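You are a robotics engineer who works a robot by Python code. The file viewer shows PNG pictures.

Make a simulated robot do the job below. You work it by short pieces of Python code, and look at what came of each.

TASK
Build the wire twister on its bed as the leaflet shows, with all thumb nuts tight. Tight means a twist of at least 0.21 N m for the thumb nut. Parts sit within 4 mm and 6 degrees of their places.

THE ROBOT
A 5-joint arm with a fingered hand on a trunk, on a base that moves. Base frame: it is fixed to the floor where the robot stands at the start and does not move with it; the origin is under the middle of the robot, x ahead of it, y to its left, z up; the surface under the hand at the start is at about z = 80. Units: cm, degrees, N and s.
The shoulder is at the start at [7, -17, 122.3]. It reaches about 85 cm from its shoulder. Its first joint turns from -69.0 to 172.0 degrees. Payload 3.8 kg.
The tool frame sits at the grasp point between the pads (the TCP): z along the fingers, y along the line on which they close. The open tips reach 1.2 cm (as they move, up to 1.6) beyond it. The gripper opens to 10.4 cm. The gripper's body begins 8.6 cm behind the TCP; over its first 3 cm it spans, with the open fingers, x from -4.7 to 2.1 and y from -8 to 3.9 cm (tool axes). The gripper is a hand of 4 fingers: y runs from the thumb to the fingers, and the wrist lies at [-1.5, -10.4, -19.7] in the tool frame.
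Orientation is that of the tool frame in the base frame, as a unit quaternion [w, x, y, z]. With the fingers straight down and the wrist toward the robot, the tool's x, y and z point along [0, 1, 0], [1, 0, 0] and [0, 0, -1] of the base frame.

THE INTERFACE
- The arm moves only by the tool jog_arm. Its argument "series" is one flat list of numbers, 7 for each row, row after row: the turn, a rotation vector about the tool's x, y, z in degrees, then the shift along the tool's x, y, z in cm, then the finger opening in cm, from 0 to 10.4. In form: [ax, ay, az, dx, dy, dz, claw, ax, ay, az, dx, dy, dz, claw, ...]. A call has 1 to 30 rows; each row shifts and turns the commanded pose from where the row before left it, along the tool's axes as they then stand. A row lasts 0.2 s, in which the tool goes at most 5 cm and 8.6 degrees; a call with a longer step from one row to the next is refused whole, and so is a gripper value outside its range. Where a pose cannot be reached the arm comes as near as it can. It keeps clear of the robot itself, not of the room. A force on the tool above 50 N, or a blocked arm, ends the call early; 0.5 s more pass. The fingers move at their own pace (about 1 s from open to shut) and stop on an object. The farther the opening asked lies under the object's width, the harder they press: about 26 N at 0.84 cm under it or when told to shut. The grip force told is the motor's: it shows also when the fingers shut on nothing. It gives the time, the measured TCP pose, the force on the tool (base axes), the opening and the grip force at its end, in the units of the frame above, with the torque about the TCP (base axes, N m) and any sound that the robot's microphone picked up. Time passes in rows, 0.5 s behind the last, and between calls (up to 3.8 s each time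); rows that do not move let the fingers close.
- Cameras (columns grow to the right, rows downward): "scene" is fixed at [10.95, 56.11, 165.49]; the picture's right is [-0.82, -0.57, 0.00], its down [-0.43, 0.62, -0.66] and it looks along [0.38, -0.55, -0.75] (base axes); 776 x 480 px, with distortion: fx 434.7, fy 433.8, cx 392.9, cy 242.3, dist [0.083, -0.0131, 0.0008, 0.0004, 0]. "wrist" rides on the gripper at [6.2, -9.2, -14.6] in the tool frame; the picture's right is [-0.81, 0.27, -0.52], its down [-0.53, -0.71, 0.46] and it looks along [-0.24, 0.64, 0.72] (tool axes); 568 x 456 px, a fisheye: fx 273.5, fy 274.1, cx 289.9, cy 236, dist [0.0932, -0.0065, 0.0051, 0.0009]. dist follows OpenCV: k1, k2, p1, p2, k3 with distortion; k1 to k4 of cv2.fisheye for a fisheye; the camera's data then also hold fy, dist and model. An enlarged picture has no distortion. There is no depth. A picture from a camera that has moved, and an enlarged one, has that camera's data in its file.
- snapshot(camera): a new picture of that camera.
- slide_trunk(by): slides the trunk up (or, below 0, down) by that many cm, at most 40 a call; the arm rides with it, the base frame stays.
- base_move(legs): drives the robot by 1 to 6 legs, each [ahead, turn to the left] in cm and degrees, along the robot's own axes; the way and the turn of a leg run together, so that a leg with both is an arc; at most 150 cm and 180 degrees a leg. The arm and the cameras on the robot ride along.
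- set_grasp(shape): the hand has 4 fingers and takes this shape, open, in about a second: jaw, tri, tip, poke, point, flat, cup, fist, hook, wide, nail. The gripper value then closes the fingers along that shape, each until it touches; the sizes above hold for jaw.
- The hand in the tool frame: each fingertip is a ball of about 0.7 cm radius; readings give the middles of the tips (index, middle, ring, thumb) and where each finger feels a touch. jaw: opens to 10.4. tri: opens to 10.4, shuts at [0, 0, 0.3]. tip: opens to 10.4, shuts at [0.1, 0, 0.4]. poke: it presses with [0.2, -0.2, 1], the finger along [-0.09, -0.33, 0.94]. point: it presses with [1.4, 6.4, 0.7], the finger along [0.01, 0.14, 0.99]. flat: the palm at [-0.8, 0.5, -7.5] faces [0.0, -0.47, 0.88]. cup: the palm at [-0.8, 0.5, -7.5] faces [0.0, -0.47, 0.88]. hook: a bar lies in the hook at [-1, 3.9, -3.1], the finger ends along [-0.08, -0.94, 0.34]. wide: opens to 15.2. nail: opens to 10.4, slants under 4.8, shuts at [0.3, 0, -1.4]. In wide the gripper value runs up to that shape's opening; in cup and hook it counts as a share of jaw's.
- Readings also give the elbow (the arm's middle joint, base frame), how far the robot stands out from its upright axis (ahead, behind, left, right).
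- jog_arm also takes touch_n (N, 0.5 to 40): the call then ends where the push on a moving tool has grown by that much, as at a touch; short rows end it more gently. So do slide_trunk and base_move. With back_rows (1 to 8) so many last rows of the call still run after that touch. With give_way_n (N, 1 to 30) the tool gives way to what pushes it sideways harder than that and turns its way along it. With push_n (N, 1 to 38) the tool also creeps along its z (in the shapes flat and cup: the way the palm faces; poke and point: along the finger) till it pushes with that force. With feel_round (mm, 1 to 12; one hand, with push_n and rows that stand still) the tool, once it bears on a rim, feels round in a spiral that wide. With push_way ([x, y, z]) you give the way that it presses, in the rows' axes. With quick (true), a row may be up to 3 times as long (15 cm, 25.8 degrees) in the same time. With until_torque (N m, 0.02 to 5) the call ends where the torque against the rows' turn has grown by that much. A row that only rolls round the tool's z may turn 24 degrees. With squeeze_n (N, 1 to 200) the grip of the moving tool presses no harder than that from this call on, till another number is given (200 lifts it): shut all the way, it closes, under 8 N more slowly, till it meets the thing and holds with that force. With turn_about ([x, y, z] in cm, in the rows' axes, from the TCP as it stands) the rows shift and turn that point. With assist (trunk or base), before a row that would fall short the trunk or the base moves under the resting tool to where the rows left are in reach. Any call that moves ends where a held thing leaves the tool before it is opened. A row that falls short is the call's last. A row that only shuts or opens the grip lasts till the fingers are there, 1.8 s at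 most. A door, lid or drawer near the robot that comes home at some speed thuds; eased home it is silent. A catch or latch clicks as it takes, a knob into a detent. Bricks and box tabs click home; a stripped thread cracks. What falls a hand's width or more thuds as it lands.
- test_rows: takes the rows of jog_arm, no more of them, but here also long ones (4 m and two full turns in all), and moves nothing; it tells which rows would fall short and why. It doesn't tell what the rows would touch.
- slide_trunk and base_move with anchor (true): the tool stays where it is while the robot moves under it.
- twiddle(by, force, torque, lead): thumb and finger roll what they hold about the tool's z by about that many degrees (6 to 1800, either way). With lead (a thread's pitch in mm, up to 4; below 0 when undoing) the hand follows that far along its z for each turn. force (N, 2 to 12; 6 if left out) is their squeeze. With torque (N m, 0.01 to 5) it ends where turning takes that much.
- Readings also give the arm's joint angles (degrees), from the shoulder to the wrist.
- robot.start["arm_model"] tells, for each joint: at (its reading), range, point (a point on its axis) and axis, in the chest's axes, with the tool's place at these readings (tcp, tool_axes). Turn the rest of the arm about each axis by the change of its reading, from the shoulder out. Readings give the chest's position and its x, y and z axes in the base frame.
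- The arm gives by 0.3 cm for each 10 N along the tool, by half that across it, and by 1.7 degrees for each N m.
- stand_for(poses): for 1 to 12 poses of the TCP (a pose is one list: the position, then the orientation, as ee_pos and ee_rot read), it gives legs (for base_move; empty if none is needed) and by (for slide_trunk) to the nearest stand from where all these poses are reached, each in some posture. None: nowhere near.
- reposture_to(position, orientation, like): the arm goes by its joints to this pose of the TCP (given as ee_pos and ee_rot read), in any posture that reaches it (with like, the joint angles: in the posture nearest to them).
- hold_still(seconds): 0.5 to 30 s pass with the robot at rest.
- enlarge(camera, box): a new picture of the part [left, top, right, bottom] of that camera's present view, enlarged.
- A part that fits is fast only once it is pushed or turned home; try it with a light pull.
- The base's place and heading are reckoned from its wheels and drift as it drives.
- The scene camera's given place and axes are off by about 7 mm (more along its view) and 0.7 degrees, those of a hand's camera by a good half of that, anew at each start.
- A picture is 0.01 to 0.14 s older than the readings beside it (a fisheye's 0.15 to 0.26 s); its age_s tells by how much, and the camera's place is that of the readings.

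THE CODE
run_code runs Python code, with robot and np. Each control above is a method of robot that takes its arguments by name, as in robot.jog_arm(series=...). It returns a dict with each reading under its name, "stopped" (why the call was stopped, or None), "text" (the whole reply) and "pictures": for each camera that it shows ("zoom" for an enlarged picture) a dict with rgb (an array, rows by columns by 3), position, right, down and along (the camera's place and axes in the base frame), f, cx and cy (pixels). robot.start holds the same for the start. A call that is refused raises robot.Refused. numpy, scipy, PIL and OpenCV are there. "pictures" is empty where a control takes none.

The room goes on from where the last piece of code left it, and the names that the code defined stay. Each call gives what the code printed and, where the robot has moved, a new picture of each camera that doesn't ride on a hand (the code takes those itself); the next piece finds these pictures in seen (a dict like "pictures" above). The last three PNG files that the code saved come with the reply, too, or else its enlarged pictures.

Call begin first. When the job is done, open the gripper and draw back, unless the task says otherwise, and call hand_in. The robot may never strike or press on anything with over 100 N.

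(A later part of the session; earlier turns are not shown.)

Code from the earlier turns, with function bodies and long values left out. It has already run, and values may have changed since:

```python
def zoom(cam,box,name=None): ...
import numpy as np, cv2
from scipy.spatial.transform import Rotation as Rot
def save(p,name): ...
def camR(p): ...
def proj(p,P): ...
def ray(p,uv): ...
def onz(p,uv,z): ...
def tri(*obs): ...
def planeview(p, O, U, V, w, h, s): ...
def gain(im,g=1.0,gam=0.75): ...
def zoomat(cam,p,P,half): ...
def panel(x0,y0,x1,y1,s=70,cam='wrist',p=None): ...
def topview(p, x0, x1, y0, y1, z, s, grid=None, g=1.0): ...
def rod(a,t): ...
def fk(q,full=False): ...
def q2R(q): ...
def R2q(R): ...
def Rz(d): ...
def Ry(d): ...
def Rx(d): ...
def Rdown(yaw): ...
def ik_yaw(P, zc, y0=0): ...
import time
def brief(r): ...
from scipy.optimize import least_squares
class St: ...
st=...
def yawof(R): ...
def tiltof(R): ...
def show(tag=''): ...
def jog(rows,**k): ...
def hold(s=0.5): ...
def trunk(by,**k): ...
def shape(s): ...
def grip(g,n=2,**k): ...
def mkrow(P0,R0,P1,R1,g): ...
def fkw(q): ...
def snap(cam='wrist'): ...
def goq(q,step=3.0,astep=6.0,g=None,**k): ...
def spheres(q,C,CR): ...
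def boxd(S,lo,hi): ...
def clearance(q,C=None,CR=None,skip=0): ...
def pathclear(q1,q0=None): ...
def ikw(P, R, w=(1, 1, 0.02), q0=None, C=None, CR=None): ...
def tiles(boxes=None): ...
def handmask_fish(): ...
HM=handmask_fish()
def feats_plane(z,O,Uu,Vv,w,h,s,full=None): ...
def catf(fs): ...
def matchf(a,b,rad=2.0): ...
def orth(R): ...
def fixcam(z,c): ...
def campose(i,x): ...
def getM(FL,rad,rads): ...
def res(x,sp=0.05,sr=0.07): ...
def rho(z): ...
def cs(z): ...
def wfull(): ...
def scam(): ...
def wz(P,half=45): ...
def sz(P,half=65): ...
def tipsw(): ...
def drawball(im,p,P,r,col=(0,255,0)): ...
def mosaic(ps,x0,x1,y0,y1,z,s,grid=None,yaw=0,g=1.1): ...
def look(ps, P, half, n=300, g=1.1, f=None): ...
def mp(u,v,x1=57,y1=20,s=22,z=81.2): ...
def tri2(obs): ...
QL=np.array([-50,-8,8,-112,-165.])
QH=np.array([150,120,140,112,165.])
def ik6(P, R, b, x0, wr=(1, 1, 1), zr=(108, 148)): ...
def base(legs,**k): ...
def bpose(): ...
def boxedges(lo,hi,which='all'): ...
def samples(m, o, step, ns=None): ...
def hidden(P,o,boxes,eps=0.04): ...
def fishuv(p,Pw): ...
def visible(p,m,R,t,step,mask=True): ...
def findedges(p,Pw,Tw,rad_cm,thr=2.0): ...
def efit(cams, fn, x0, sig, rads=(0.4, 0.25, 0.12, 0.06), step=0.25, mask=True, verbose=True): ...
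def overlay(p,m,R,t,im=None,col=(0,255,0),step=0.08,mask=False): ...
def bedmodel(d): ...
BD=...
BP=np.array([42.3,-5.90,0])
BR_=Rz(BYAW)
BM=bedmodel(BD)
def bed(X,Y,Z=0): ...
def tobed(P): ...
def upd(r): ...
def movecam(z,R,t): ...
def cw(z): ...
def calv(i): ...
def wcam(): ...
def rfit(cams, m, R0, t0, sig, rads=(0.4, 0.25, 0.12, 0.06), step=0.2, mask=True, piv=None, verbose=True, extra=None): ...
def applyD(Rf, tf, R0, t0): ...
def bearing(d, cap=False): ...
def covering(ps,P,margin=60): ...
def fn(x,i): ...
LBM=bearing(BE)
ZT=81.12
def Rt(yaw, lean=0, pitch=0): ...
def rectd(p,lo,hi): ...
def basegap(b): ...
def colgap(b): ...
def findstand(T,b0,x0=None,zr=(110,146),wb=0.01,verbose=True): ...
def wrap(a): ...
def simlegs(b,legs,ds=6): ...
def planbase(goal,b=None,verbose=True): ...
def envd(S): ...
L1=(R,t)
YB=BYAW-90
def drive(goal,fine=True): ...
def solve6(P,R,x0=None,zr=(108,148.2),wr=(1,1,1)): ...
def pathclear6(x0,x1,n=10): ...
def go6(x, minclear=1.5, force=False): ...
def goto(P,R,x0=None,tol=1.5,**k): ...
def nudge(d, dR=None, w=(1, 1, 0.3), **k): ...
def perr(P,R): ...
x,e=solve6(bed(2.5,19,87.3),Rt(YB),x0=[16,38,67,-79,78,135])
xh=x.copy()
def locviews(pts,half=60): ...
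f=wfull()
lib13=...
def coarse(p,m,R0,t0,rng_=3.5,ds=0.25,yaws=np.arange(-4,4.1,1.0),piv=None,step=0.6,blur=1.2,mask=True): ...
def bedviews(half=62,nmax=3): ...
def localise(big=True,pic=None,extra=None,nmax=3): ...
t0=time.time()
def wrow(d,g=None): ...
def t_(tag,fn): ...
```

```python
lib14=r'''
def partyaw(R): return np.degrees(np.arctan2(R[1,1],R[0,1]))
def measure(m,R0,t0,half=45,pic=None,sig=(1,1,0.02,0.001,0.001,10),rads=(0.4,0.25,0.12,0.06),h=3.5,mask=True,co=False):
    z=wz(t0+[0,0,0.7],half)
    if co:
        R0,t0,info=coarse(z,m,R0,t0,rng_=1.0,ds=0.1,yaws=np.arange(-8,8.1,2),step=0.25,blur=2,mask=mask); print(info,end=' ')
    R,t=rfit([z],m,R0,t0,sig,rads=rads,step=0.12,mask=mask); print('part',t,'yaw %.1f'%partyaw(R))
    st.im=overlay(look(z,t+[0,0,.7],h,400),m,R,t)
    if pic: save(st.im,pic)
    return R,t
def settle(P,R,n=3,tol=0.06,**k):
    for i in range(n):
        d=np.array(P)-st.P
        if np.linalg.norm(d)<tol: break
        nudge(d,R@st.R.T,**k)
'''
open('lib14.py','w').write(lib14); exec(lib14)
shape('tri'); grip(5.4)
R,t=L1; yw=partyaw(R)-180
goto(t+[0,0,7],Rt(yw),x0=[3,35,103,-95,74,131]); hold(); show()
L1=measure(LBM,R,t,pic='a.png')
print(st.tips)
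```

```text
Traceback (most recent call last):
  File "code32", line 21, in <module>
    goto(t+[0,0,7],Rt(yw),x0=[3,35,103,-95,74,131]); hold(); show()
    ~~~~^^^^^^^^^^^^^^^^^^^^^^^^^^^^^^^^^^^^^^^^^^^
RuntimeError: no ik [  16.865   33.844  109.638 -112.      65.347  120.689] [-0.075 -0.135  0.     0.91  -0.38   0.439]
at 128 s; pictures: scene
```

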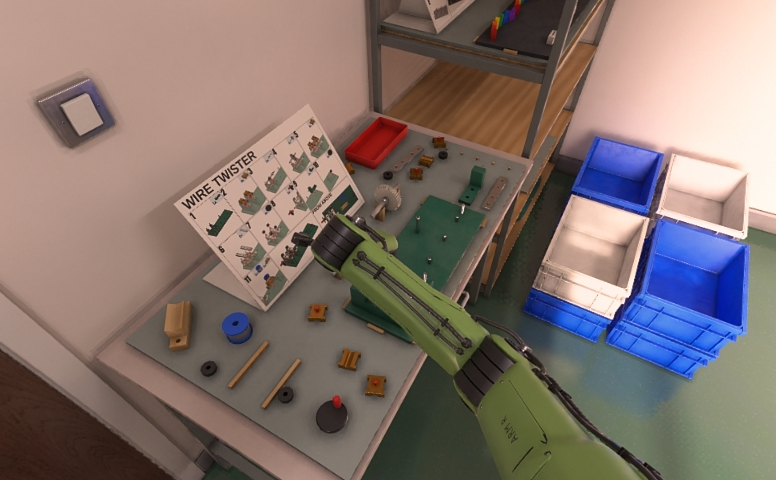

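```python
lib15=r'''
def localstand(T,x0=None,zr=(110,140),verbose=True,wmove=0.02):
    b0=bpose(); n=len(T); x0=np.r_[st.q,125] if x0 is None else np.array(x0,float)
    lo=np.r_[-40,-25,np.tile(np.r_[QL+[3,3,20,7,5],zr[0]],n)]; hi=np.r_[40,25,np.tile(np.r_[QH-5,zr[1]],n)]
    def bb(x): h=b0[2]+x[0]; return np.array([b0[0]+x[1]*np.cos(np.radians(h)),b0[1]+x[1]*np.sin(np.radians(h)),h])
    def f(x):
        b=bb(x); Rb=Rz(b[2]); out=[np.minimum(basegap(b),0)*2,x[:2]*wmove]
        for i,(P,R) in enumerate(T):
            y=x[2+6*i:8+6*i]; p,Rr=fk(y[:5])
            out+=[Rb@p+[b[0],b[1],y[5]]-P,np.degrees(Rot.from_matrix(Rb@Rr@R.T).as_rotvec()),[(y[5]-128)*0.02,(y[3]+80)*0.005,(y[2]-85)*0.003]]
        return np.concatenate(out)
    s=least_squares(f,np.clip(np.r_[0,0,np.tile(x0,n)],lo+.1,hi-.1),bounds=(lo,hi),max_nfev=100); Y=s.x[2:].reshape(-1,6)
    e=np.linalg.norm(s.fun[9:].reshape(n,9)[:,:6],axis=1)
    if verbose: print('turn %.1f ahead %.1f'%tuple(s.x[:2]),'gap %.1f'%basegap(bb(s.x)).min(),Y.round(0).tolist(),'err',e)
    return s.x[:2],Y,e
def adjust(ta,minclear=2):
    legs=[l for l in ([0,ta[0]],[ta[1],0]) if abs(l[0])>0.5 or abs(l[1])>0.5]
    if not legs: return False
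    S0_=spheres(st.q,np.array([0,0,st.C[2]]),np.eye(3))
    for p in simlegs(bpose(),legs,3):
        S=S0_.copy(); S[:,:3]=S[:,:3]@Rz(p[2]).T+[p[0],p[1],0]; c=min(v.min() for v in envd(S).values())
        if c<minclear: raise RuntimeError('base adjust not clear %.1f'%c)
    r=base(legs)
    if r['stopped']: show('BASE STOP')
    return True
'''
open('lib15.py','w').write(lib15); exec(lib15)
ta,Y,e=localstand([(t+[0,0,1.2],Rt(yw)),(bed(2.5,19,87.3),Rt(YB))])
adjust(ta); localise(big=False)
goto(t+[0,0,7],Rt(yw),x0=Y[0]+[0,0,0,0,0,6]); hold(); show()
L1=measure(LBM,R,t,pic='a.png')
print(st.tips)
```

```text
turn 4.3 ahead -0.2 gap 8.9 [[7.0, 36.0, 103.0, -100.0, 75.0, 123.0], [18.0, 38.0, 68.0, -82.0, 79.0, 134.0]] err [0.01  0.007]
fit n=650/673 med=0.019 in=0.33 dx [-0.044 -0.128 -0.005  0.001 -0.     0.068]
base [-7.481 66.086  4.753] Dz 0.02
 P [40.74  25.611 88.212] yaw -71.1 tilt 0.1 q [  6.1  35.8 103.3 -99.8  74.9] zc 129.0 F [-0.3 -0.1 -0.3] gap 5.3 gf 0.1 
fit n=197/198 med=0.009 in=0.74 dx [ 0.041  0.047  0.001  0.     0.    -0.309]
part [40.726 25.494 81.121] yaw 108.8
[[ 0.87  3.42  0.41]
 [-0.9   3.46  0.39]
 [-2.56 -0.66 -5.54]
 [ 0.02 -3.5   0.34]]
at 132 s; pictures: scene, a.png
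```

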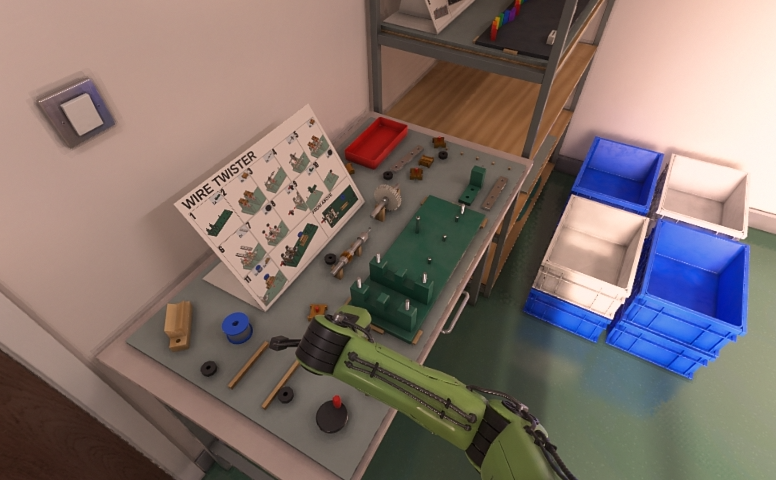

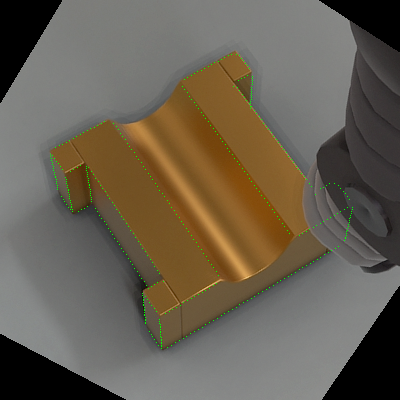

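```python
R,t=L1; yw=partyaw(R)-180
settle(t+[0,0,7],Rt(yw)); trunk(-4.5); settle(t+[0,0,2.5],Rt(yw)); show()
trunk(-2,touch_n=2); show(); print(st.tips); print(st.r['text'][-600:])
z=wz(t+[0,0,1],70); save(look(z,t+[0,0,1],5,500),'a.png')
```

```text
P [40.522 25.419 83.642] yaw -71.2 tilt 0.4 q [  5.8  36.  103.3 -99.7  75.1] zc 124.8 F [-0.2  0.1 -0.5] gap 5.3 gf 0.0 
 P [40.462 25.279 82.332] yaw -71.2 tilt 0.4 q [  5.9  36.2 103.5 -99.9  75. ] zc 123.2 F [ 0.3 -0.6  0.4] gap 5.28 gf 0.1 stopped: the force on the tool changed by as much as was asked; the commanded pose is now the measured one
[[ 0.87  3.42  0.41]
 [-0.9   3.46  0.39]
 [-2.56 -0.66 -5.54]
 [ 0.02 -3.5   0.34]]
e: [-0.02, -0.02, 0.01]
finger_gap: 5.28
grip_force: 0.1
shape: tri
fingertips: [[0.87, 3.42, 0.41], [-0.9, 3.46, 0.39], [-2.56, -0.66, -5.54], [0.02, -3.5, 0.34]]
joint angles: [5.9, 36.2, 0.0, 103.5, 0.0, -99.9, 75.0]
elbow: [10.48, 29.24, 96.17]
trunk travel left (down, up): [-68.7, 25.3]
robot x, y, heading: [-5.03, 65.43, 4.3]
stands out: [49.7, 27.2, 30.9, 51.6]
chest position: [-5.19, 65.11, 123.14]
chest axes: [[0.9972, 0.0752, 0.0], [-0.0752, 0.9972, 0.0002], [0.0, -0.0002, 1.0]]
stopped: the force on the tool changed by as much as was asked; the commanded pose is now the measured one
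at 138 s; pictures: scene, a.png
```

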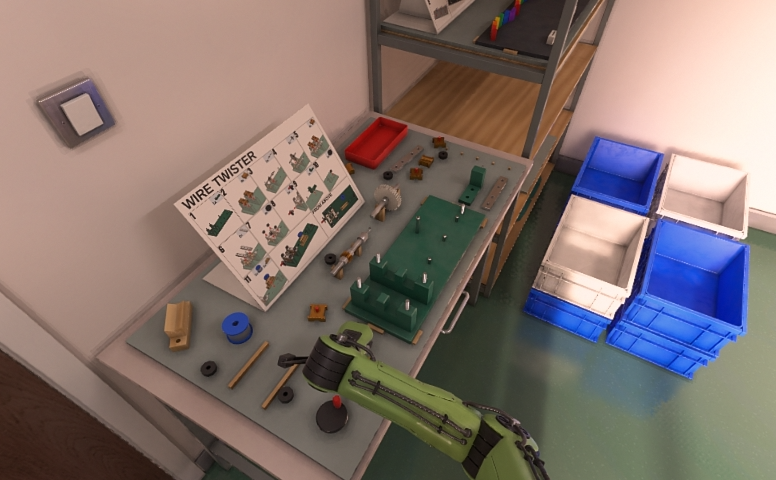

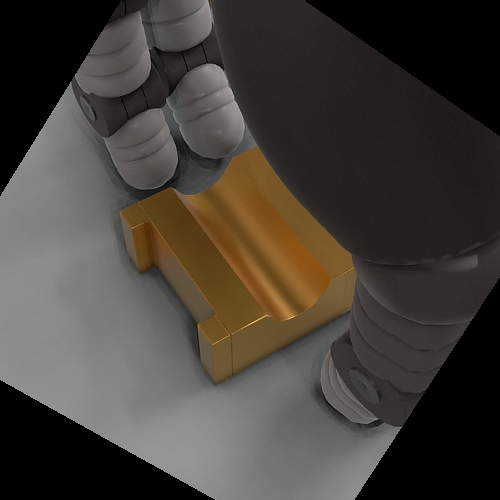

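```python
trunk(3.5); R,t=L1
def vis():
    z=wz(t+[0,0,.7],50); Rf,tf=rfit([z],LBM,R,t,(1,1,0.1,0.001,0.001,1),rads=(0.25,0.1,0.06),step=0.15,verbose=False); return st.P+(t-tf)
v=vis(); print(v,st.P)
for d in ([.2,0,0],[.2,0,0],[-.2,0,0],[-.2,0,0],[0,.2,0],[0,.2,0],[0,-.2,0],[0,-.2,0],[0,0,0],[0,0,0],[.08,0,0],[0,.08,0]):
    P=st.P.copy(); q=st.q.copy(); r=nudge(d); v2=vis(); print(d,'read',st.P-P,'seen',v2-v,'dq',(st.q-q).round(1),'short' in r['text']); v=v2
for d in (-1,1,-1,1):
    P=st.P.copy(); q=st.q.copy(); r=trunk(d); v2=vis(); print(d,'read',st.P-P,'seen',v2-v,'dq',(st.q-q).round(1),'short' in r['text']); v=v2
```

```text
[40.692 25.493 85.793] [40.602 25.37  85.892]
[0.2, 0, 0] read [ 0.24   0.002 -0.12 ] seen [ 0.119 -0.053 -0.003] dq [ 0.5 -0.1 -0.2 -0.2 -0.2] False
[0.2, 0, 0] read [ 0.09  -0.019  0.21 ] seen [ 0.034 -0.101  0.263] dq [ 0.1  0.  -0.3  0.5 -0.5] False
[-0.2, 0, 0] read [-0.27   0.048 -0.16 ] seen [-0.088  0.041 -0.236] dq [-0.3  0.   0.3  0.   0.2] False
[-0.2, 0, 0] read [-0.189 -0.121  0.07 ] seen [-0.246 -0.088  0.125] dq [-0.3  0.2  0.3 -0.4  0.6] False
[0, 0.2, 0] read [ 0.017  0.36  -0.01 ] seen [-0.037  0.24  -0.063] dq [-0.2 -0.2  0.3  0.1 -0.3] False
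[0, 0.2, 0] read [ 0.049  0.09  -0.08 ] seen [-0.027  0.011 -0.05 ] dq [ 0.1 -0.2  0.2 -0.1 -0.1] False
[0, -0.2, 0] read [-0.009 -0.16   0.09 ] seen [-0.02  -0.016  0.103] dq [ 0.   0.2 -0.1  0.   0. ] False
[0, -0.2, 0] read [ 0.002 -0.25   0.15 ] seen [ 0.023 -0.288  0.142] dq [ 0.1  0.1 -0.2 -0.2  0.3] False
[0, 0, 0] read [ 0.03 -0.03 -0.03] seen [ 0.001 -0.026 -0.028] dq [ 0.1  0.  -0.2  0.1  0. ] False
[0, 0, 0] read [ 0.01  0.   -0.  ] seen [ 0.016 -0.008  0.004] dq [0. 0. 0. 0. 0.] False
[0.08, 0, 0] read [ 0.059  0.15  -0.22 ] seen [ 0.125  0.108 -0.236] dq [ 0.1 -0.1 -0.2  0.1 -0.1] False
[0, 0.08, 0] read [0.01 0.   0.01] seen [ 0.09   0.039 -0.01 ] dq [0. 0. 0. 0. 0.] False
-1 read [-0.169 -0.131 -0.84 ] seen [-0.285  0.03  -0.854] dq [ 0.   0.  -0.1  0.1  0. ] False
1 read [ 0.03 -0.01  0.84] seen [0.086 0.091 0.857] dq [ 0.   0.   0.1 -0.1  0. ] False
-1 read [ 0.21   0.051 -0.93 ] seen [ 0.018 -0.107 -0.917] dq [ 0.1 -0.1 -0.3  0.3  0. ] False
1 read [0.129 0.111 0.88 ] seen [0.239 0.079 0.909] dq [-0.1  0.   0.2 -0.1  0. ] False
at 149 s; pictures: scene, 335_zoom.png, 337_zoom.png, 339_zoom.png
```

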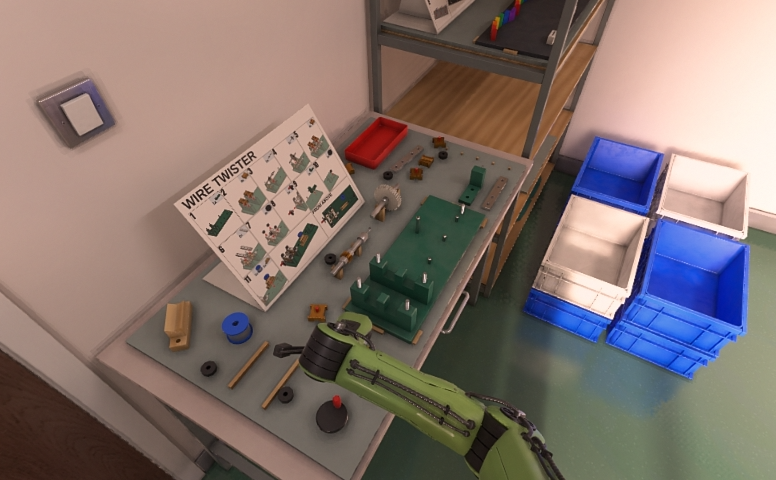

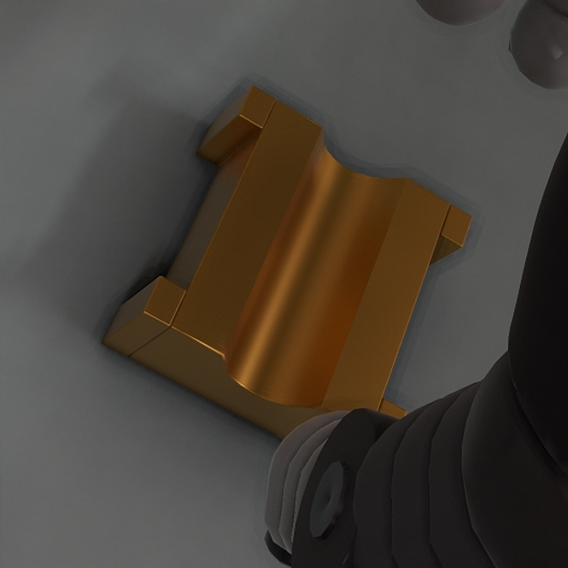

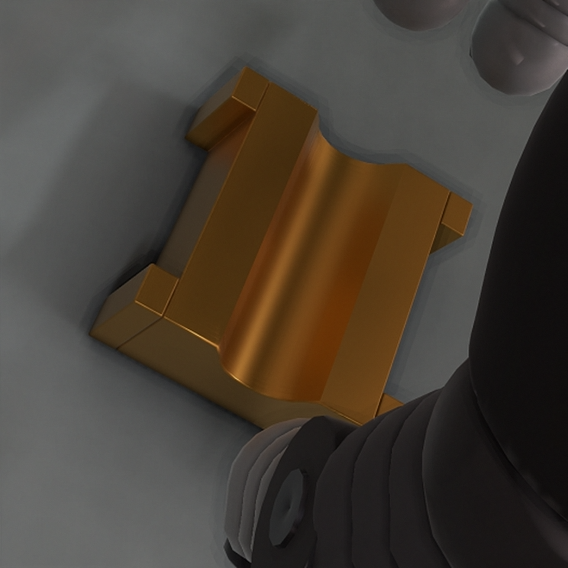

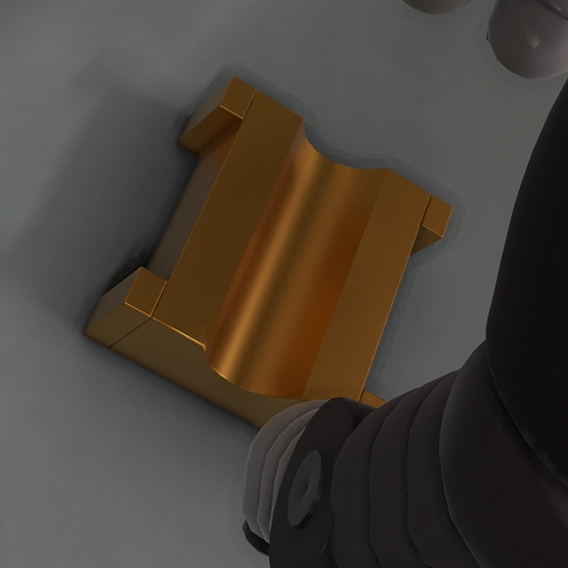

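```python
def blank(): save(np.zeros((8,8,3),np.uint8),'z.png')
def touches(): return [l for l in st.r['text'].split('\n') if 'touch' in l or 'feel' in l]
settle(t+[0,0,3],Rt(yw),n=2); trunk(-(st.P[2]-82.45)); settle(np.r_[t[:2],82.42],Rt(yw),tol=0.12,n=3); show()
grip(0,1,squeeze_n=15); grip(0,2); show(); print(st.tips,touches())
P0,R0=st.P.copy(),st.R.copy()
trunk(3); hold(); show(); print(st.tips)
Rh,th=R0.T@R,R0.T@(t-P0)
Rm,tm=measure(LBM,st.R@Rh,st.P+st.R@th,sig=(.5,.5,.3,5,5,5),half=50,pic='a.png',mask=False,rads=(0.3,0.2,0.1,0.06))
print('in hand',st.R.T@(tm-st.P),np.degrees(Rot.from_matrix(st.R.T@Rm@Rh.T).as_rotvec()),'was',th)
```

```text
P [40.671 25.44  82.472] yaw -69.4 tilt 0.5 q [  4.4  35.3 101.2 -95.1  74.9] zc 125.5 F [0.9 0.  0.7] gap 5.28 gf 0.2 touch: [-, [-1.28, 3.24, 1.18], -, -]
 P [40.621 25.48  82.432] yaw -69.6 tilt 0.5 q [  4.3  35.2 101.3 -95.2  75. ] zc 125.5 F [ 0.  -0.5  0.1] gap 3.02 gf 14.6 touch: [[0.94, 1.66, 0.34], [-0.94, 1.75, 0.38], -, [0.02, -1.85, 0.27]]
[[ 0.88  2.09  0.37]
 [-0.88  2.13  0.46]
 [-2.59 -0.53 -6.51]
 [-0.03 -2.5   0.34]] ['touch: [[0.94, 1.66, 0.34], [-0.94, 1.75, 0.38], -, [0.02, -1.85, 0.27]]']
 P [40.571 25.469 85.402] yaw -69.6 tilt 0.4 q [  4.5  35.4 101.7 -95.9  74.9] zc 128.0 F [-0.1 -0.3 -1.2] gap 3.02 gf 14.3 touch: [[0.83, 1.65, 0.43], [-0.94, 1.68, 0.38], -, [0.03, -1.97, 0.24]]
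[[ 0.88  2.09  0.37]
 [-0.88  2.13  0.46]
 [-2.48 -0.39 -6.59]
 [-0.03 -2.5   0.34]]
fit n=229/306 med=0.007 in=0.56 dx [-0.015  0.277  0.024  1.075 -0.092  0.527]
part [40.661 25.759 84.115] yaw 109.3
in hand [ 0.177 -0.236  1.289] [ 0.979  0.46  -0.522] was [0.095 0.029 1.311]
at 155 s; pictures: scene, a.png
```

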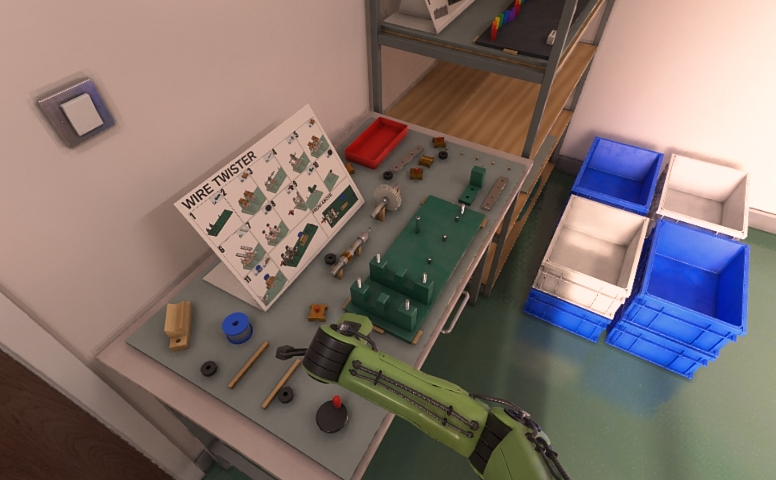

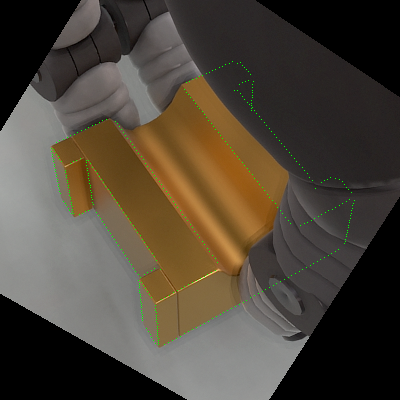

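```python
lib16=r'''
def blank(): save(np.zeros((8,8,3),np.uint8),'z.png')
def held(): return st.R@st.Rh,st.P+st.R@st.th
def sethand(R,t,m=None):
    st.Rh=st.R.T@R; st.th=st.R.T@(t-st.P)
    if m is not None: st.m=m
def toolfor(Rp,tp): R=Rp@st.Rh.T; return np.asarray(tp)-R@st.th,R
def thumbmask():
    m=np.zeros((456,568),np.uint8)
    cv2.fillPoly(m,[np.array([[300,330],[291,300],[296,272],[312,245],[335,225],[338,160],[375,148],[450,170],[568,185],[568,456],[450,456],[440,360],[385,325],[310,362],[262,352],[262,310],[280,303]],np.int32)],255); return m
TM=thumbmask()
def inhand(half=55,sig=(.15,.15,.1,2,2,2),rads=(0.25,0.12,0.06),z=None,verbose=True,h=3.5,ctr=(0,0,.7)):
    R,t=held(); z=wz(t+R@ctr,half) if z is None else z
    R,t=rfit([dict(z,hm=TM)],st.m,R,t,sig,rads=rads,step=0.12,verbose=verbose,piv=t+R@ctr); sethand(R,t)
    st.im=overlay(look(z,t+R@ctr,h,400),st.m,R,t)
    if verbose: print('in hand',st.th,'part tilt',np.degrees(np.arctan2(R[:2,2],R[2,2])),'yaw %.1f'%partyaw(R))
    return z
PLACED=globals().get('PLACED',[])
def finebed(zs,rads=(0.25,0.12,0.06),holding=True,verbose=True):
    ex=[(m['boxes'],R,t) for m,R,t in PLACED]
    if holding: ex.append((st.m['boxes'],)+held())
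    piv=np.r_[st.P[:2],88]
    R,t=rfit(zs,BM,BR_,BP,[.5,.5,0.1,0.01,0.01,0.3],rads=rads,piv=piv,extra=ex,step=0.15,verbose=verbose)
    yw=np.degrees(np.arctan2(R[1,0],R[0,0])); c=(piv-t)@R; R2=Rz(yw); t2=piv-R2@c
    dR,dt=applyD(R2,t2,BR_,BP); return [movecam(z,dR,dt) for z in zs]
def offs(Rp,tp):
    R,t=held(); return (t-tp)@BR_,np.degrees(Rot.from_matrix(R@Rp.T).as_rotvec())@BR_
def shift(d,dR=None):
    d=np.array(d,float)
    if abs(d[2])>0.3:
        if d[2]>0: trunk(d[2])
        if np.hypot(*d[:2])>0.03: nudge([d[0],d[1],0],dR)
        if d[2]<0: trunk(d[2])
    else: nudge(d,dR)
def settle(P,R,n=3,tol=0.1):
    for i in range(n):
        d=np.array(P)-st.P
        if np.hypot(*d[:2])<tol and abs(d[2])<0.15: break
        shift(d,R@st.R.T)
def servo(Rp,tp,dz,tol=0.07,n=6,half=62,pic='a.png',h=5,refit=True):
    for i in range(n):
        z=wz(held()[1]+[0,0,-0.3],half); z=finebed([z],verbose=False)[0]; q=st.fitq
        if refit: inhand(z=z,sig=(.03,.03,.02,.5,.5,.5),rads=(0.12,0.06),verbose=False)
        e,a=offs(Rp,tp); print('off',e.round(2),'ang',a.round(1),'bedfit %d %.2f'%(q[0],q[3]),'partfit %.2f'%st.fitq[3])
        if (np.hypot(*e[:2])<tol and abs(e[2]-dz)<0.3) or i==n-1: break
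        shift(BR_@(np.array([0,0,dz])-e)*np.array([0.85,0.85,1]),Rp@held()[0].T)
    c=look(z,held()[1],h,520); im=overlay(c,BM,BR_,BP); st.im=overlay(c,st.m,*held(),im=im,col=(255,0,0))
    if pic: save(st.im,pic)
    return e,a
def nearyaw(Rp):
    # the part is alike after half a turn
    R=held()[0]; R2=Rp@Rz(180); return Rp if np.trace(Rp.T@R)>np.trace(R2.T@R) else R2
'''
open('lib16.py','w').write(lib16); exec(lib16)
sethand(Rm,tm,LBM)
Rp=nearyaw(BR_); tp=bed(2.5,19,BD['zf'])
P,R=toolfor(Rp,tp); x,e=solve6(P,R,x0=Y[1]); print(x,e)
trunk(10); go6(x+[0,0,0,0,0,8]); show()
localise(big=False,extra=[(st.m['boxes'],)+held()])
P,R=toolfor(Rp,tp); x,e=solve6(P+[0,0,8],R); print(x,e); go6(x); trunk(-3.8)
servo(Rp,tp,3.7); show()
```

```text
[ 16.587  38.828  68.519 -81.149  79.049 134.135] [ 0.  0. -0. -0.  0. -0.]
 P [43.282 12.869 95.352] yaw -84.4 tilt 0.8 q [ 16.6  38.8  67.9 -80.7  78.9] zc 142.3 F [-0.4 -0.3 -1.1] gap 3.0 gf 15.1 touch: [[0.98, 1.77, 0.45], [-0.8, 1.64, 0.41], -, [0.09, -1.96, 0.32]]
fit n=1193/1226 med=0.013 in=0.53 dx [-0.051  0.112 -0.031  0.001  0.002 -0.159]
base [-7.499 65.994  4.883] Dz 0.05
[ 16.241  38.781  68.517 -80.987  79.388 142.362] [-0. -0.  0.  0. -0.  0.]
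off [-0.11 -0.15  4.13] ang [0.1 0.1 0.4] bedfit 267 0.89 partfit 0.39
off [-0.06  0.37  3.74] ang [ 0.2 -0.1  0.6] bedfit 210 0.59 partfit 0.35
off [-0.04 -0.05  3.78] ang [0.1 0.1 0.6] bedfit 258 0.90 partfit 0.30
 P [43.142 12.875 91.224] yaw -84.7 tilt 0.5 q [ 16.7  38.7  67.7 -80.5  79.6] zc 138.1 F [-0.7 -0.3 -1.4] gap 2.98 gf 15.3 touch: [[0.88, 1.68, 0.4], [-0.8, 1.55, 0.49], -, [0.05, -1.96, 0.27]]
at 164 s; pictures: scene, a.png
```

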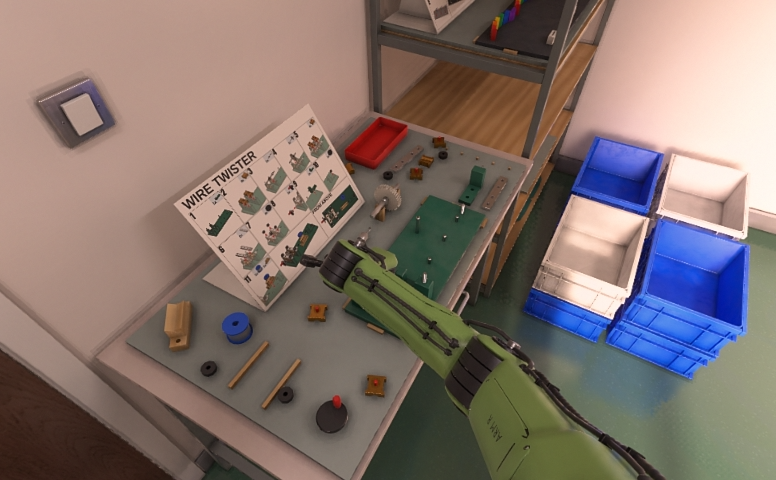

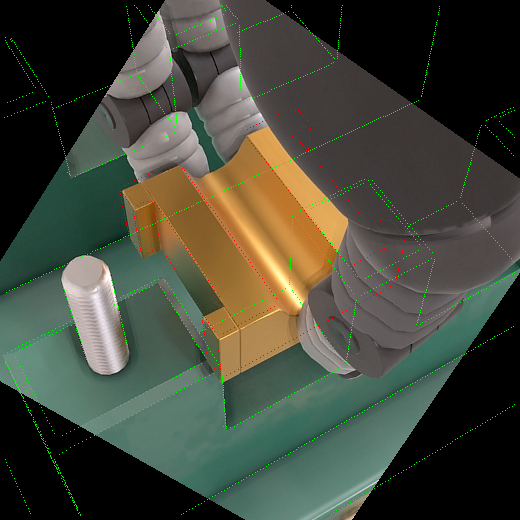

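```python
z=inhand(sig=(.2,.2,.2,3,3,3),rads=(0.3,0.2,0.12,0.06),half=47)
print(offs(Rp,tp))
save(overlay(dict(z,rgb=gain(z['rgb']),hm=TM),st.m,*held(),col=(0,0,255),mask=True,step=0.05),'a.png')
```

```text
fit n=210/213 med=0.008 in=0.66 dx [ 0.019  0.123  0.021  0.587 -0.502 -0.588]
in hand [ 0.217 -0.433  1.276] part tilt [-0.374 -0.654] yaw 94.4
(array([-0.008,  0.082,  3.805]), array([ 0.624, -0.423,  0.02 ]))
at 164 s; pictures: a.png
```

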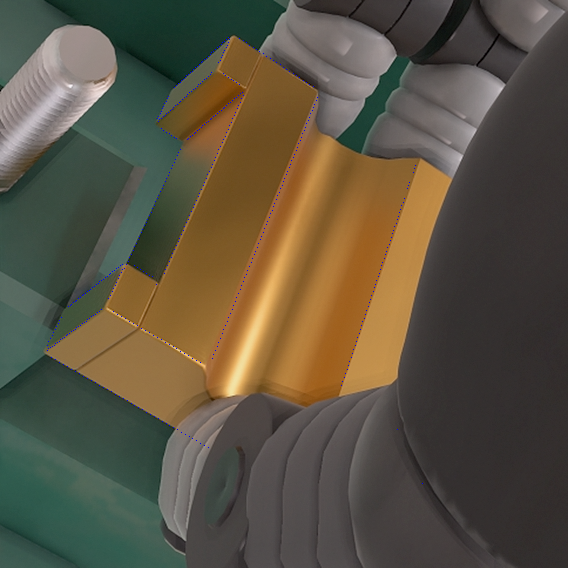

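```python
def down(d,touch=4):
    r=trunk(-d,touch_n=touch); e,a=offs(Rp,tp); print('down: off',e.round(2),'F',st.F,'T',st.T,'stop' if r['stopped'] else ''); return e
e=down(4.2); show(); print(st.tips)
z=inhand(sig=(.2,.2,.2,3,3,3),rads=(0.25,0.12,0.06),half=55); print(offs(Rp,tp))
c=look(z,held()[1]+[0,0,1],5,520); save(overlay(c,st.m,*held(),col=(0,0,255)),'a.png')
```

```text
down: off [-0.04  0.15  2.69] F [-0.7  0.7 -1.7] T [-0.04  0.02  0.03] stop
 P [43.111 12.945 90.114] yaw -84.7 tilt 0.6 q [ 16.7  38.7  67.9 -80.7  79.5] zc 137.2 F [-0.7  0.7 -1.7] gap 2.89 gf 14.8 touch: [[0.76, 1.71, 0.39], [-0.8, 1.77, 0.45], -, [0.03, -1.83, 0.28]] | stopped: the force on the tool changed by as much as was asked; the commanded pose is now the measured one
[[ 0.81  2.2   0.43]
 [-0.82  2.16  0.38]
 [-2.48 -0.39 -6.59]
 [ 0.1  -2.42  0.38]]
fit n=189/213 med=0.008 in=0.54 dx [-0.009 -0.158  0.169 -0.663  1.196 -0.637]
in hand [ 0.179 -0.268  1.109] part tilt [0.928 0.125] yaw 93.8
(array([-0.073, -0.012,  2.863]), array([-0.059,  0.934, -0.621]))
at 165 s; pictures: scene, a.png
```

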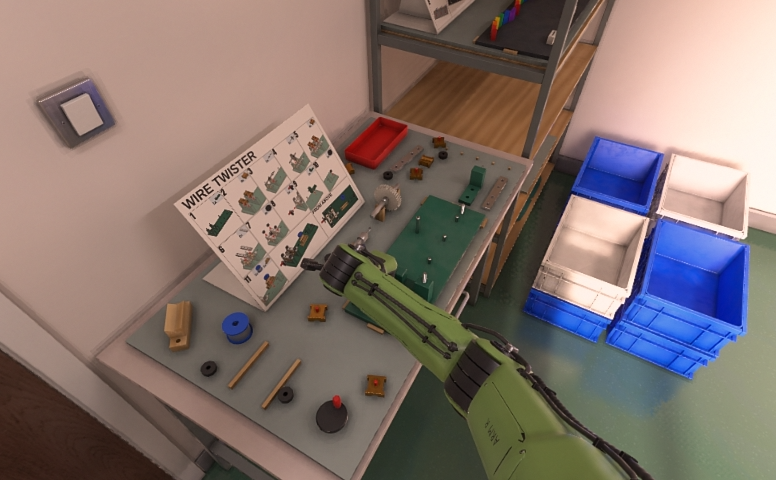

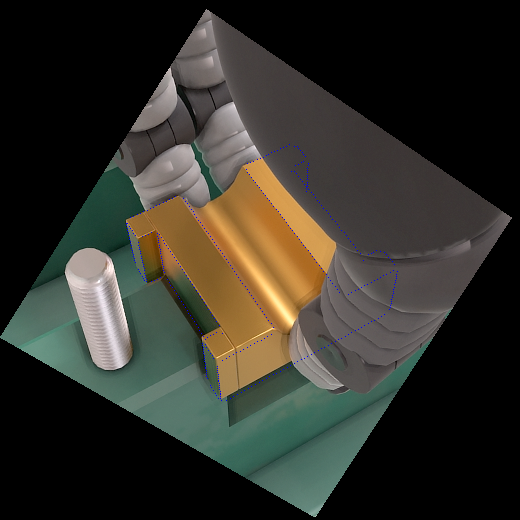

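```python
e=down(3.2,5); show(); print(st.tips)
z=inhand(sig=(.2,.2,.2,3,3,3),rads=(0.25,0.12,0.06),half=55); print(offs(Rp,tp))
c=look(z,held()[1]+[0,0,1],5,520); save(overlay(c,st.m,*held(),col=(0,0,255)),'a.png')
```

```text
down: off [ 0.02 -0.1   0.2 ] F [ 0.7 -0.2 -0.2] T [-0.06 -0.01  0.  ] stop
 P [43.212 12.866 87.454] yaw -84.7 tilt 0.7 q [ 16.8  38.8  68.2 -81.2  79.5] zc 134.2 F [ 0.7 -0.2 -0.2] gap 2.92 gf 15.5 touch: [[0.8, 1.69, 0.38], [-0.91, 1.73, 0.42], -, [0.06, -1.89, 0.25]] | stopped: the force on the tool changed by as much as was asked; the commanded pose is now the measured one
[[ 0.81  2.2   0.43]
 [-0.82  2.16  0.38]
 [-2.48 -0.39 -6.59]
 [ 0.1  -2.42  0.38]]
fit n=119/215 med=0.010 in=0.38 dx [0.041 0.205 0.039 0.936 0.938 0.183]
in hand [ 0.228 -0.481  1.067] part tilt [ 1.861 -0.692] yaw 93.9
(array([0.068, 0.113, 0.242]), array([ 0.826,  1.806, -0.43 ]))
at 168 s; pictures: scene, a.png
```

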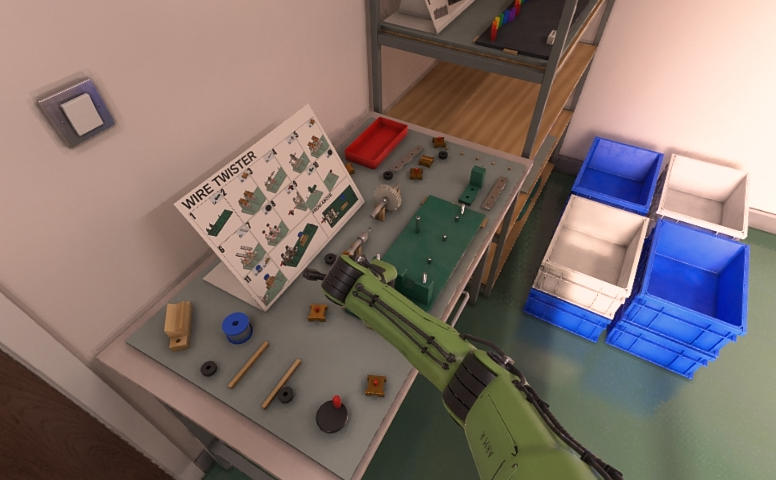

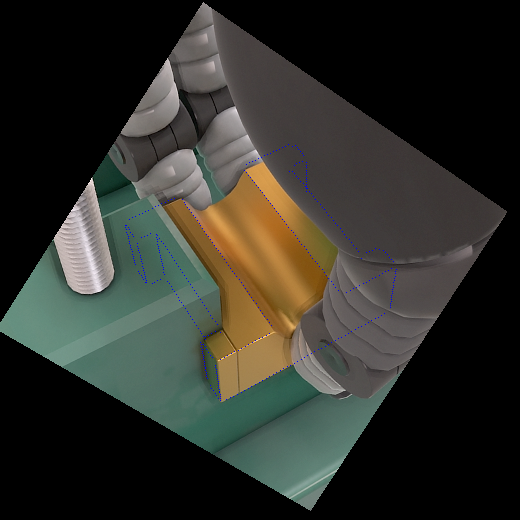

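```python
lib17=r'''
def down(d,touch=4):
    r=trunk(-d,touch_n=touch); e,a=offs(Rp,tp); print('down: off',e.round(2),'F',st.F,'T',st.T,'stop' if r['stopped'] else ''); return e
def check(m,Rp,tp,pic='a.png',half=50,h=5,ctr=(0,0,1)):
    z=wz(tp+Rp@ctr,half); PLACED.append((m,Rp,tp)); z=finebed([z],holding=False,verbose=False)[0]; PLACED.pop()
    ex=[(BM['boxes'],BR_,BP)]+[(mm['boxes'],R,t) for mm,R,t in PLACED]
    R,t=rfit([z],m,Rp,tp,(.06,.06,.3,2,2,2),rads=(0.25,0.12,0.06),step=0.1,extra=ex,verbose=False)
    print('seat off',((t-tp)@BR_).round(2),'ang',np.degrees(Rot.from_matrix(R@Rp.T).as_rotvec()).round(1),'q %d %.2f'%(st.fitq[0],st.fitq[3]))
    c=look(z,tp+Rp@ctr,h,460); st.im=overlay(c,m,Rp,tp,col=(0,0,255))
    if pic: save(st.im,pic)
'''
open('lib17.py','w').write(lib17); exec(lib17)
grip(4.6,3); show(); trunk(8); hold()
check(LBM,Rp,tp); PLACED.append((LBM,Rp,tp))
# poses of the other bearings
for nm,P0,yw,vs in (('L2',[61.5,-40.5],9,(4,6)),('L3',[79,-23.8],-37,(3,4,5)),('L4',[85,-20.7],0,(3,4,5))):
    P0=np.r_[P0,ZT]; cams=sum([covering(calv(i),P0) for i in vs],[])
    R,t=rfit(cams,LBM,Rz(yw-90),P0,(1,1,0.02,0.001,0.001,10),rads=(0.6,0.4,0.25,0.12,0.06),step=0.15); print(nm,t,partyaw(R)); globals()[nm]=(R,t)
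save(np.hstack([overlay(dict(look(calv(i),[80,-21,83],10,560)),LBM,*L3,im=overlay(look(calv(i),[80,-21,83],10,560),LBM,*L4)) for i in (3,5)]),'b.png')
```

```text
P [43.04  12.994 87.364] yaw -84.7 tilt 0.6 q [ 16.8  38.8  68.1 -81.   79.5] zc 134.2 F [-0.  -0.  -0.1] gap 4.5 gf 0.0 
seat off [ 0.03 -0.03  0.05] ang [ 0.2  0.7 -0.2] q 180 0.73
fit n=654/786 med=0.010 in=0.51 dx [-0.084  0.074 -0.026  0.     0.     0.211]
L2 [ 61.416 -40.426  81.094] 9.211301275470227
fit n=1224/1251 med=0.021 in=0.33 dx [ 0.531  0.097 -0.016 -0.     0.     0.763]
L3 [ 79.531 -23.703  81.104] -36.23657142665047
fit n=1161/1164 med=0.029 in=0.17 dx [ 0.729  0.122 -0.079  0.    -0.     0.382]
L4 [ 85.729 -20.578  81.041] 0.3818768188365496
at 172 s; pictures: scene, a.png, b.png
```

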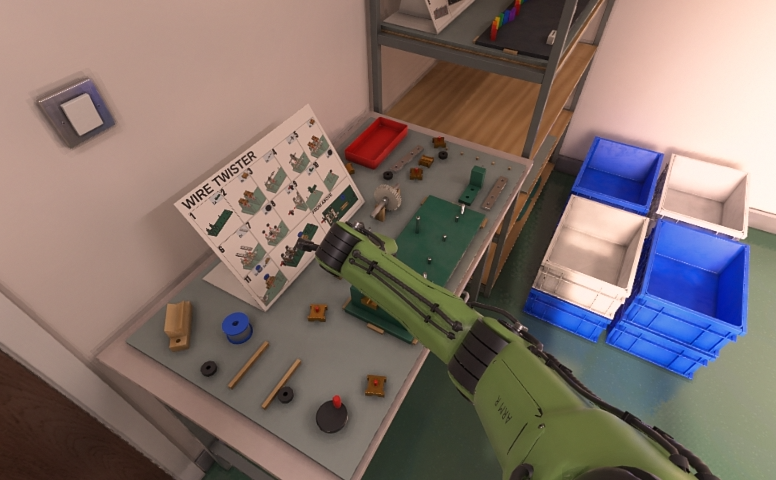

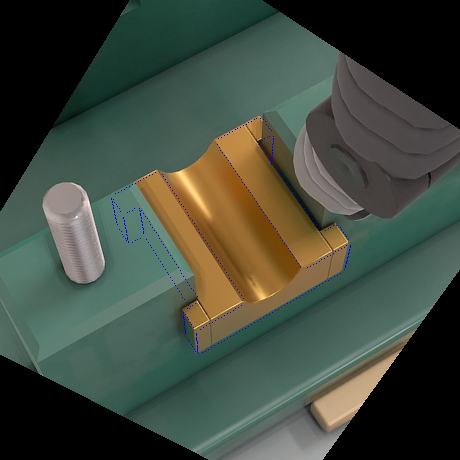

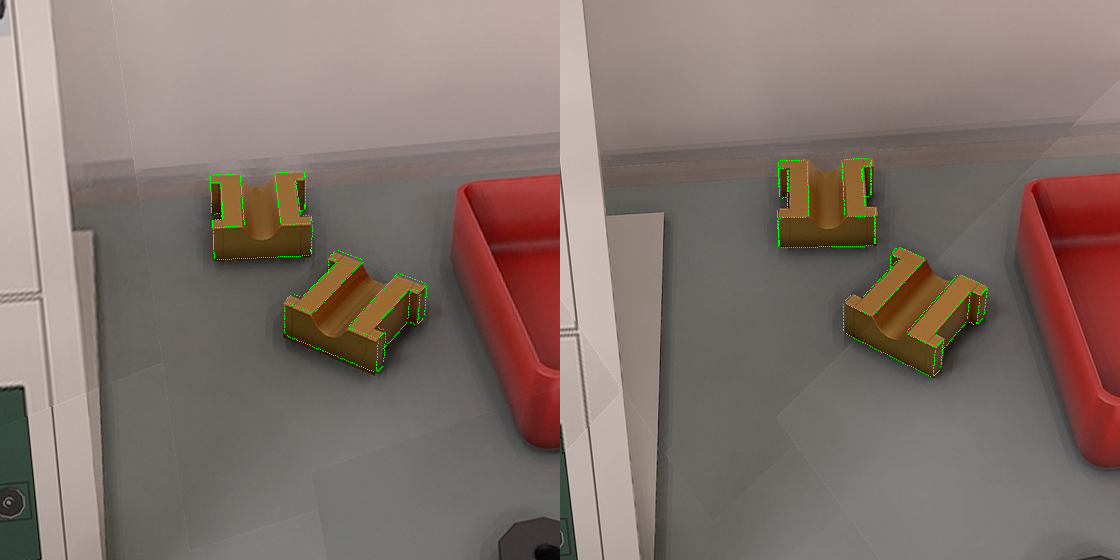

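```python
a=look(calv(3),[80,-30,83],14,620); b=look(calv(4),[80,-30,83],14,620)
save(np.hstack([a['rgb'],b['rgb']]),'a.png'); TA,TB=a,b
QT=np.array([20,5,125,-100,5.])
def transit(q=None,z=140):
    go6(np.r_[QT if q is None else q,z])
transit(); drive([0,-12,5]); goq([15,0,122,-95,5]); trunk(-6); localise(); show()
```

```text
legs [[0.0, 90.8], [-78.6, 0.0], [0.0, -90.6]] clear 13
base at [ 0.005 -9.229  5.656] goal [  0 -12   5]
coarse (0.81, 0.0, array([1.75, 1.5 ])) fit n=326/329 med=0.007 in=0.68 dx [-0.066 -0.063 -0.011  0.     0.    -0.016]
base [ -1.962 -10.151   5.133] Dz 0.01
 P [ 51.66  -20.709 102.372] yaw 1.1 tilt 6.0 q [ 15.1   0.1 122.2 -95.2   4.9] zc 134.2 F [-0.9 -0.7  0. ] gap 4.53 gf 0.0
at 192 s; pictures: scene, a.png
```

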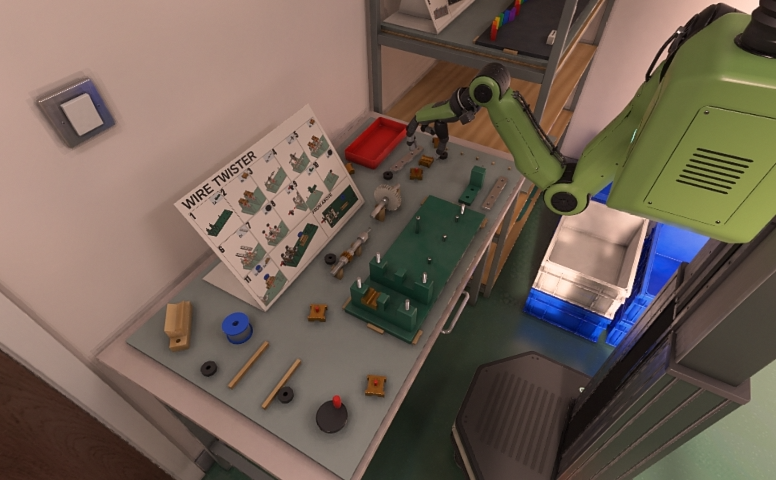

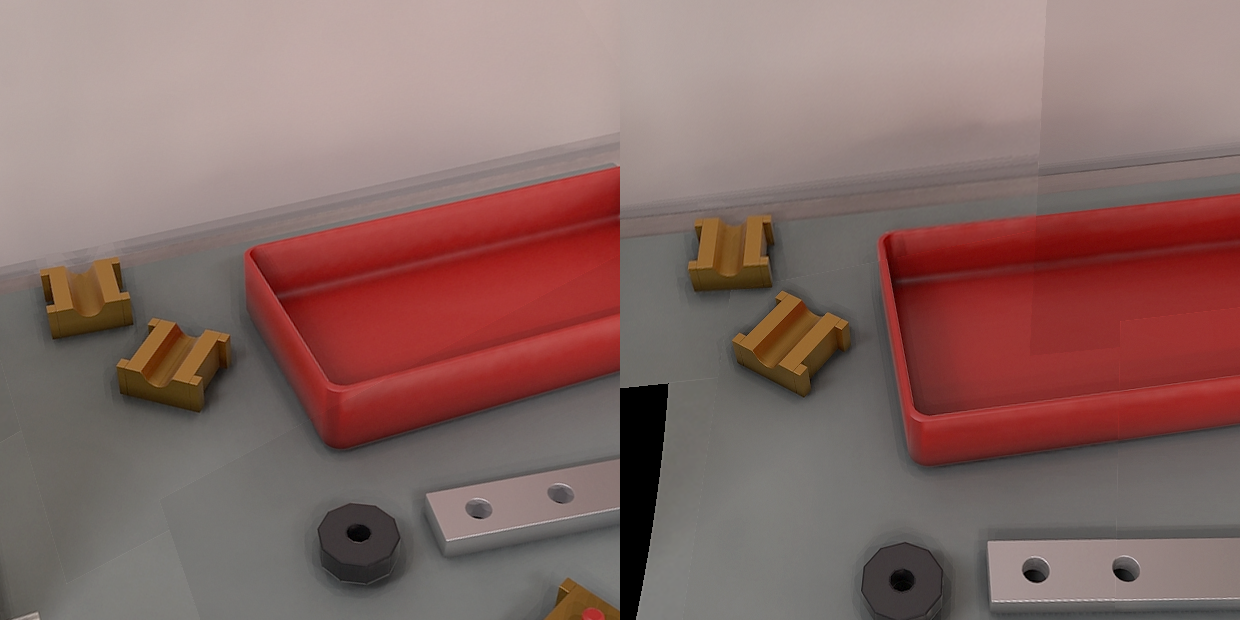

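```python
print('tray far-left rim',tri((TA,(248,250)),(TB,(881-620,236))),'near-left rim',tri((TA,(333,390)),(TB,(915-620,418))))
print('nut top',tri((TA,(358,532)),(TB,(902-620,579))),'strap hole',tri((TA,(478,508)),(TB,(1036-620,569))),tri((TA,(560,493)),(TB,(1126-620,568))))
print('mat edge',tobed(onz(TA,(180,252),ZT)),tobed(onz(TB,(830-620,216),ZT)),'table edge',tobed(onz(TA,(180,240),ZT)),tobed(onz(TB,(830-620,200),ZT)),tobed(onz(TB,(830-620,188),ZT)))
r=shape('poke'); print(st.tips, st.gap); st.g=st.gap
s1=sz(st.P+[-4,0,7],60); s2=cs(zoom('scene',[340,95,400,140]))
save(np.hstack([gain(s1['rgb'],1.1),gain(s2['rgb'],1.1)]),'a.png'); save(gain(wfull()['rgb'],1.1),'b.png')
```

```text
tray far-left rim (array([ 83.45 , -28.048,  84.44 ]), array([0.041, 0.041])) near-left rim (array([ 73.262, -28.883,  84.13 ]), array([0.008, 0.008]))
nut top (array([ 67.511, -27.978,  82.378]), array([0.001, 0.001])) strap hole (array([ 67.853, -32.948,  81.668]), array([0.021, 0.021])) (array([ 67.615, -36.277,  81.681]), array([0.026, 0.026]))
mat edge [ 45.13 -23.41  81.12] [ 45.002 -23.026  81.12 ] table edge [ 46.221 -23.723  81.12 ] [ 46.314 -23.134  81.12 ] [ 47.332 -23.217  81.12 ]
[[ 0.12  0.54  0.48]
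 [-0.97 -0.27 -4.62]
 [-2.54 -0.67 -5.08]
 [ 1.08  0.04 -3.91]] 0.0
at 194 s; pictures: scene, a.png, b.png
```

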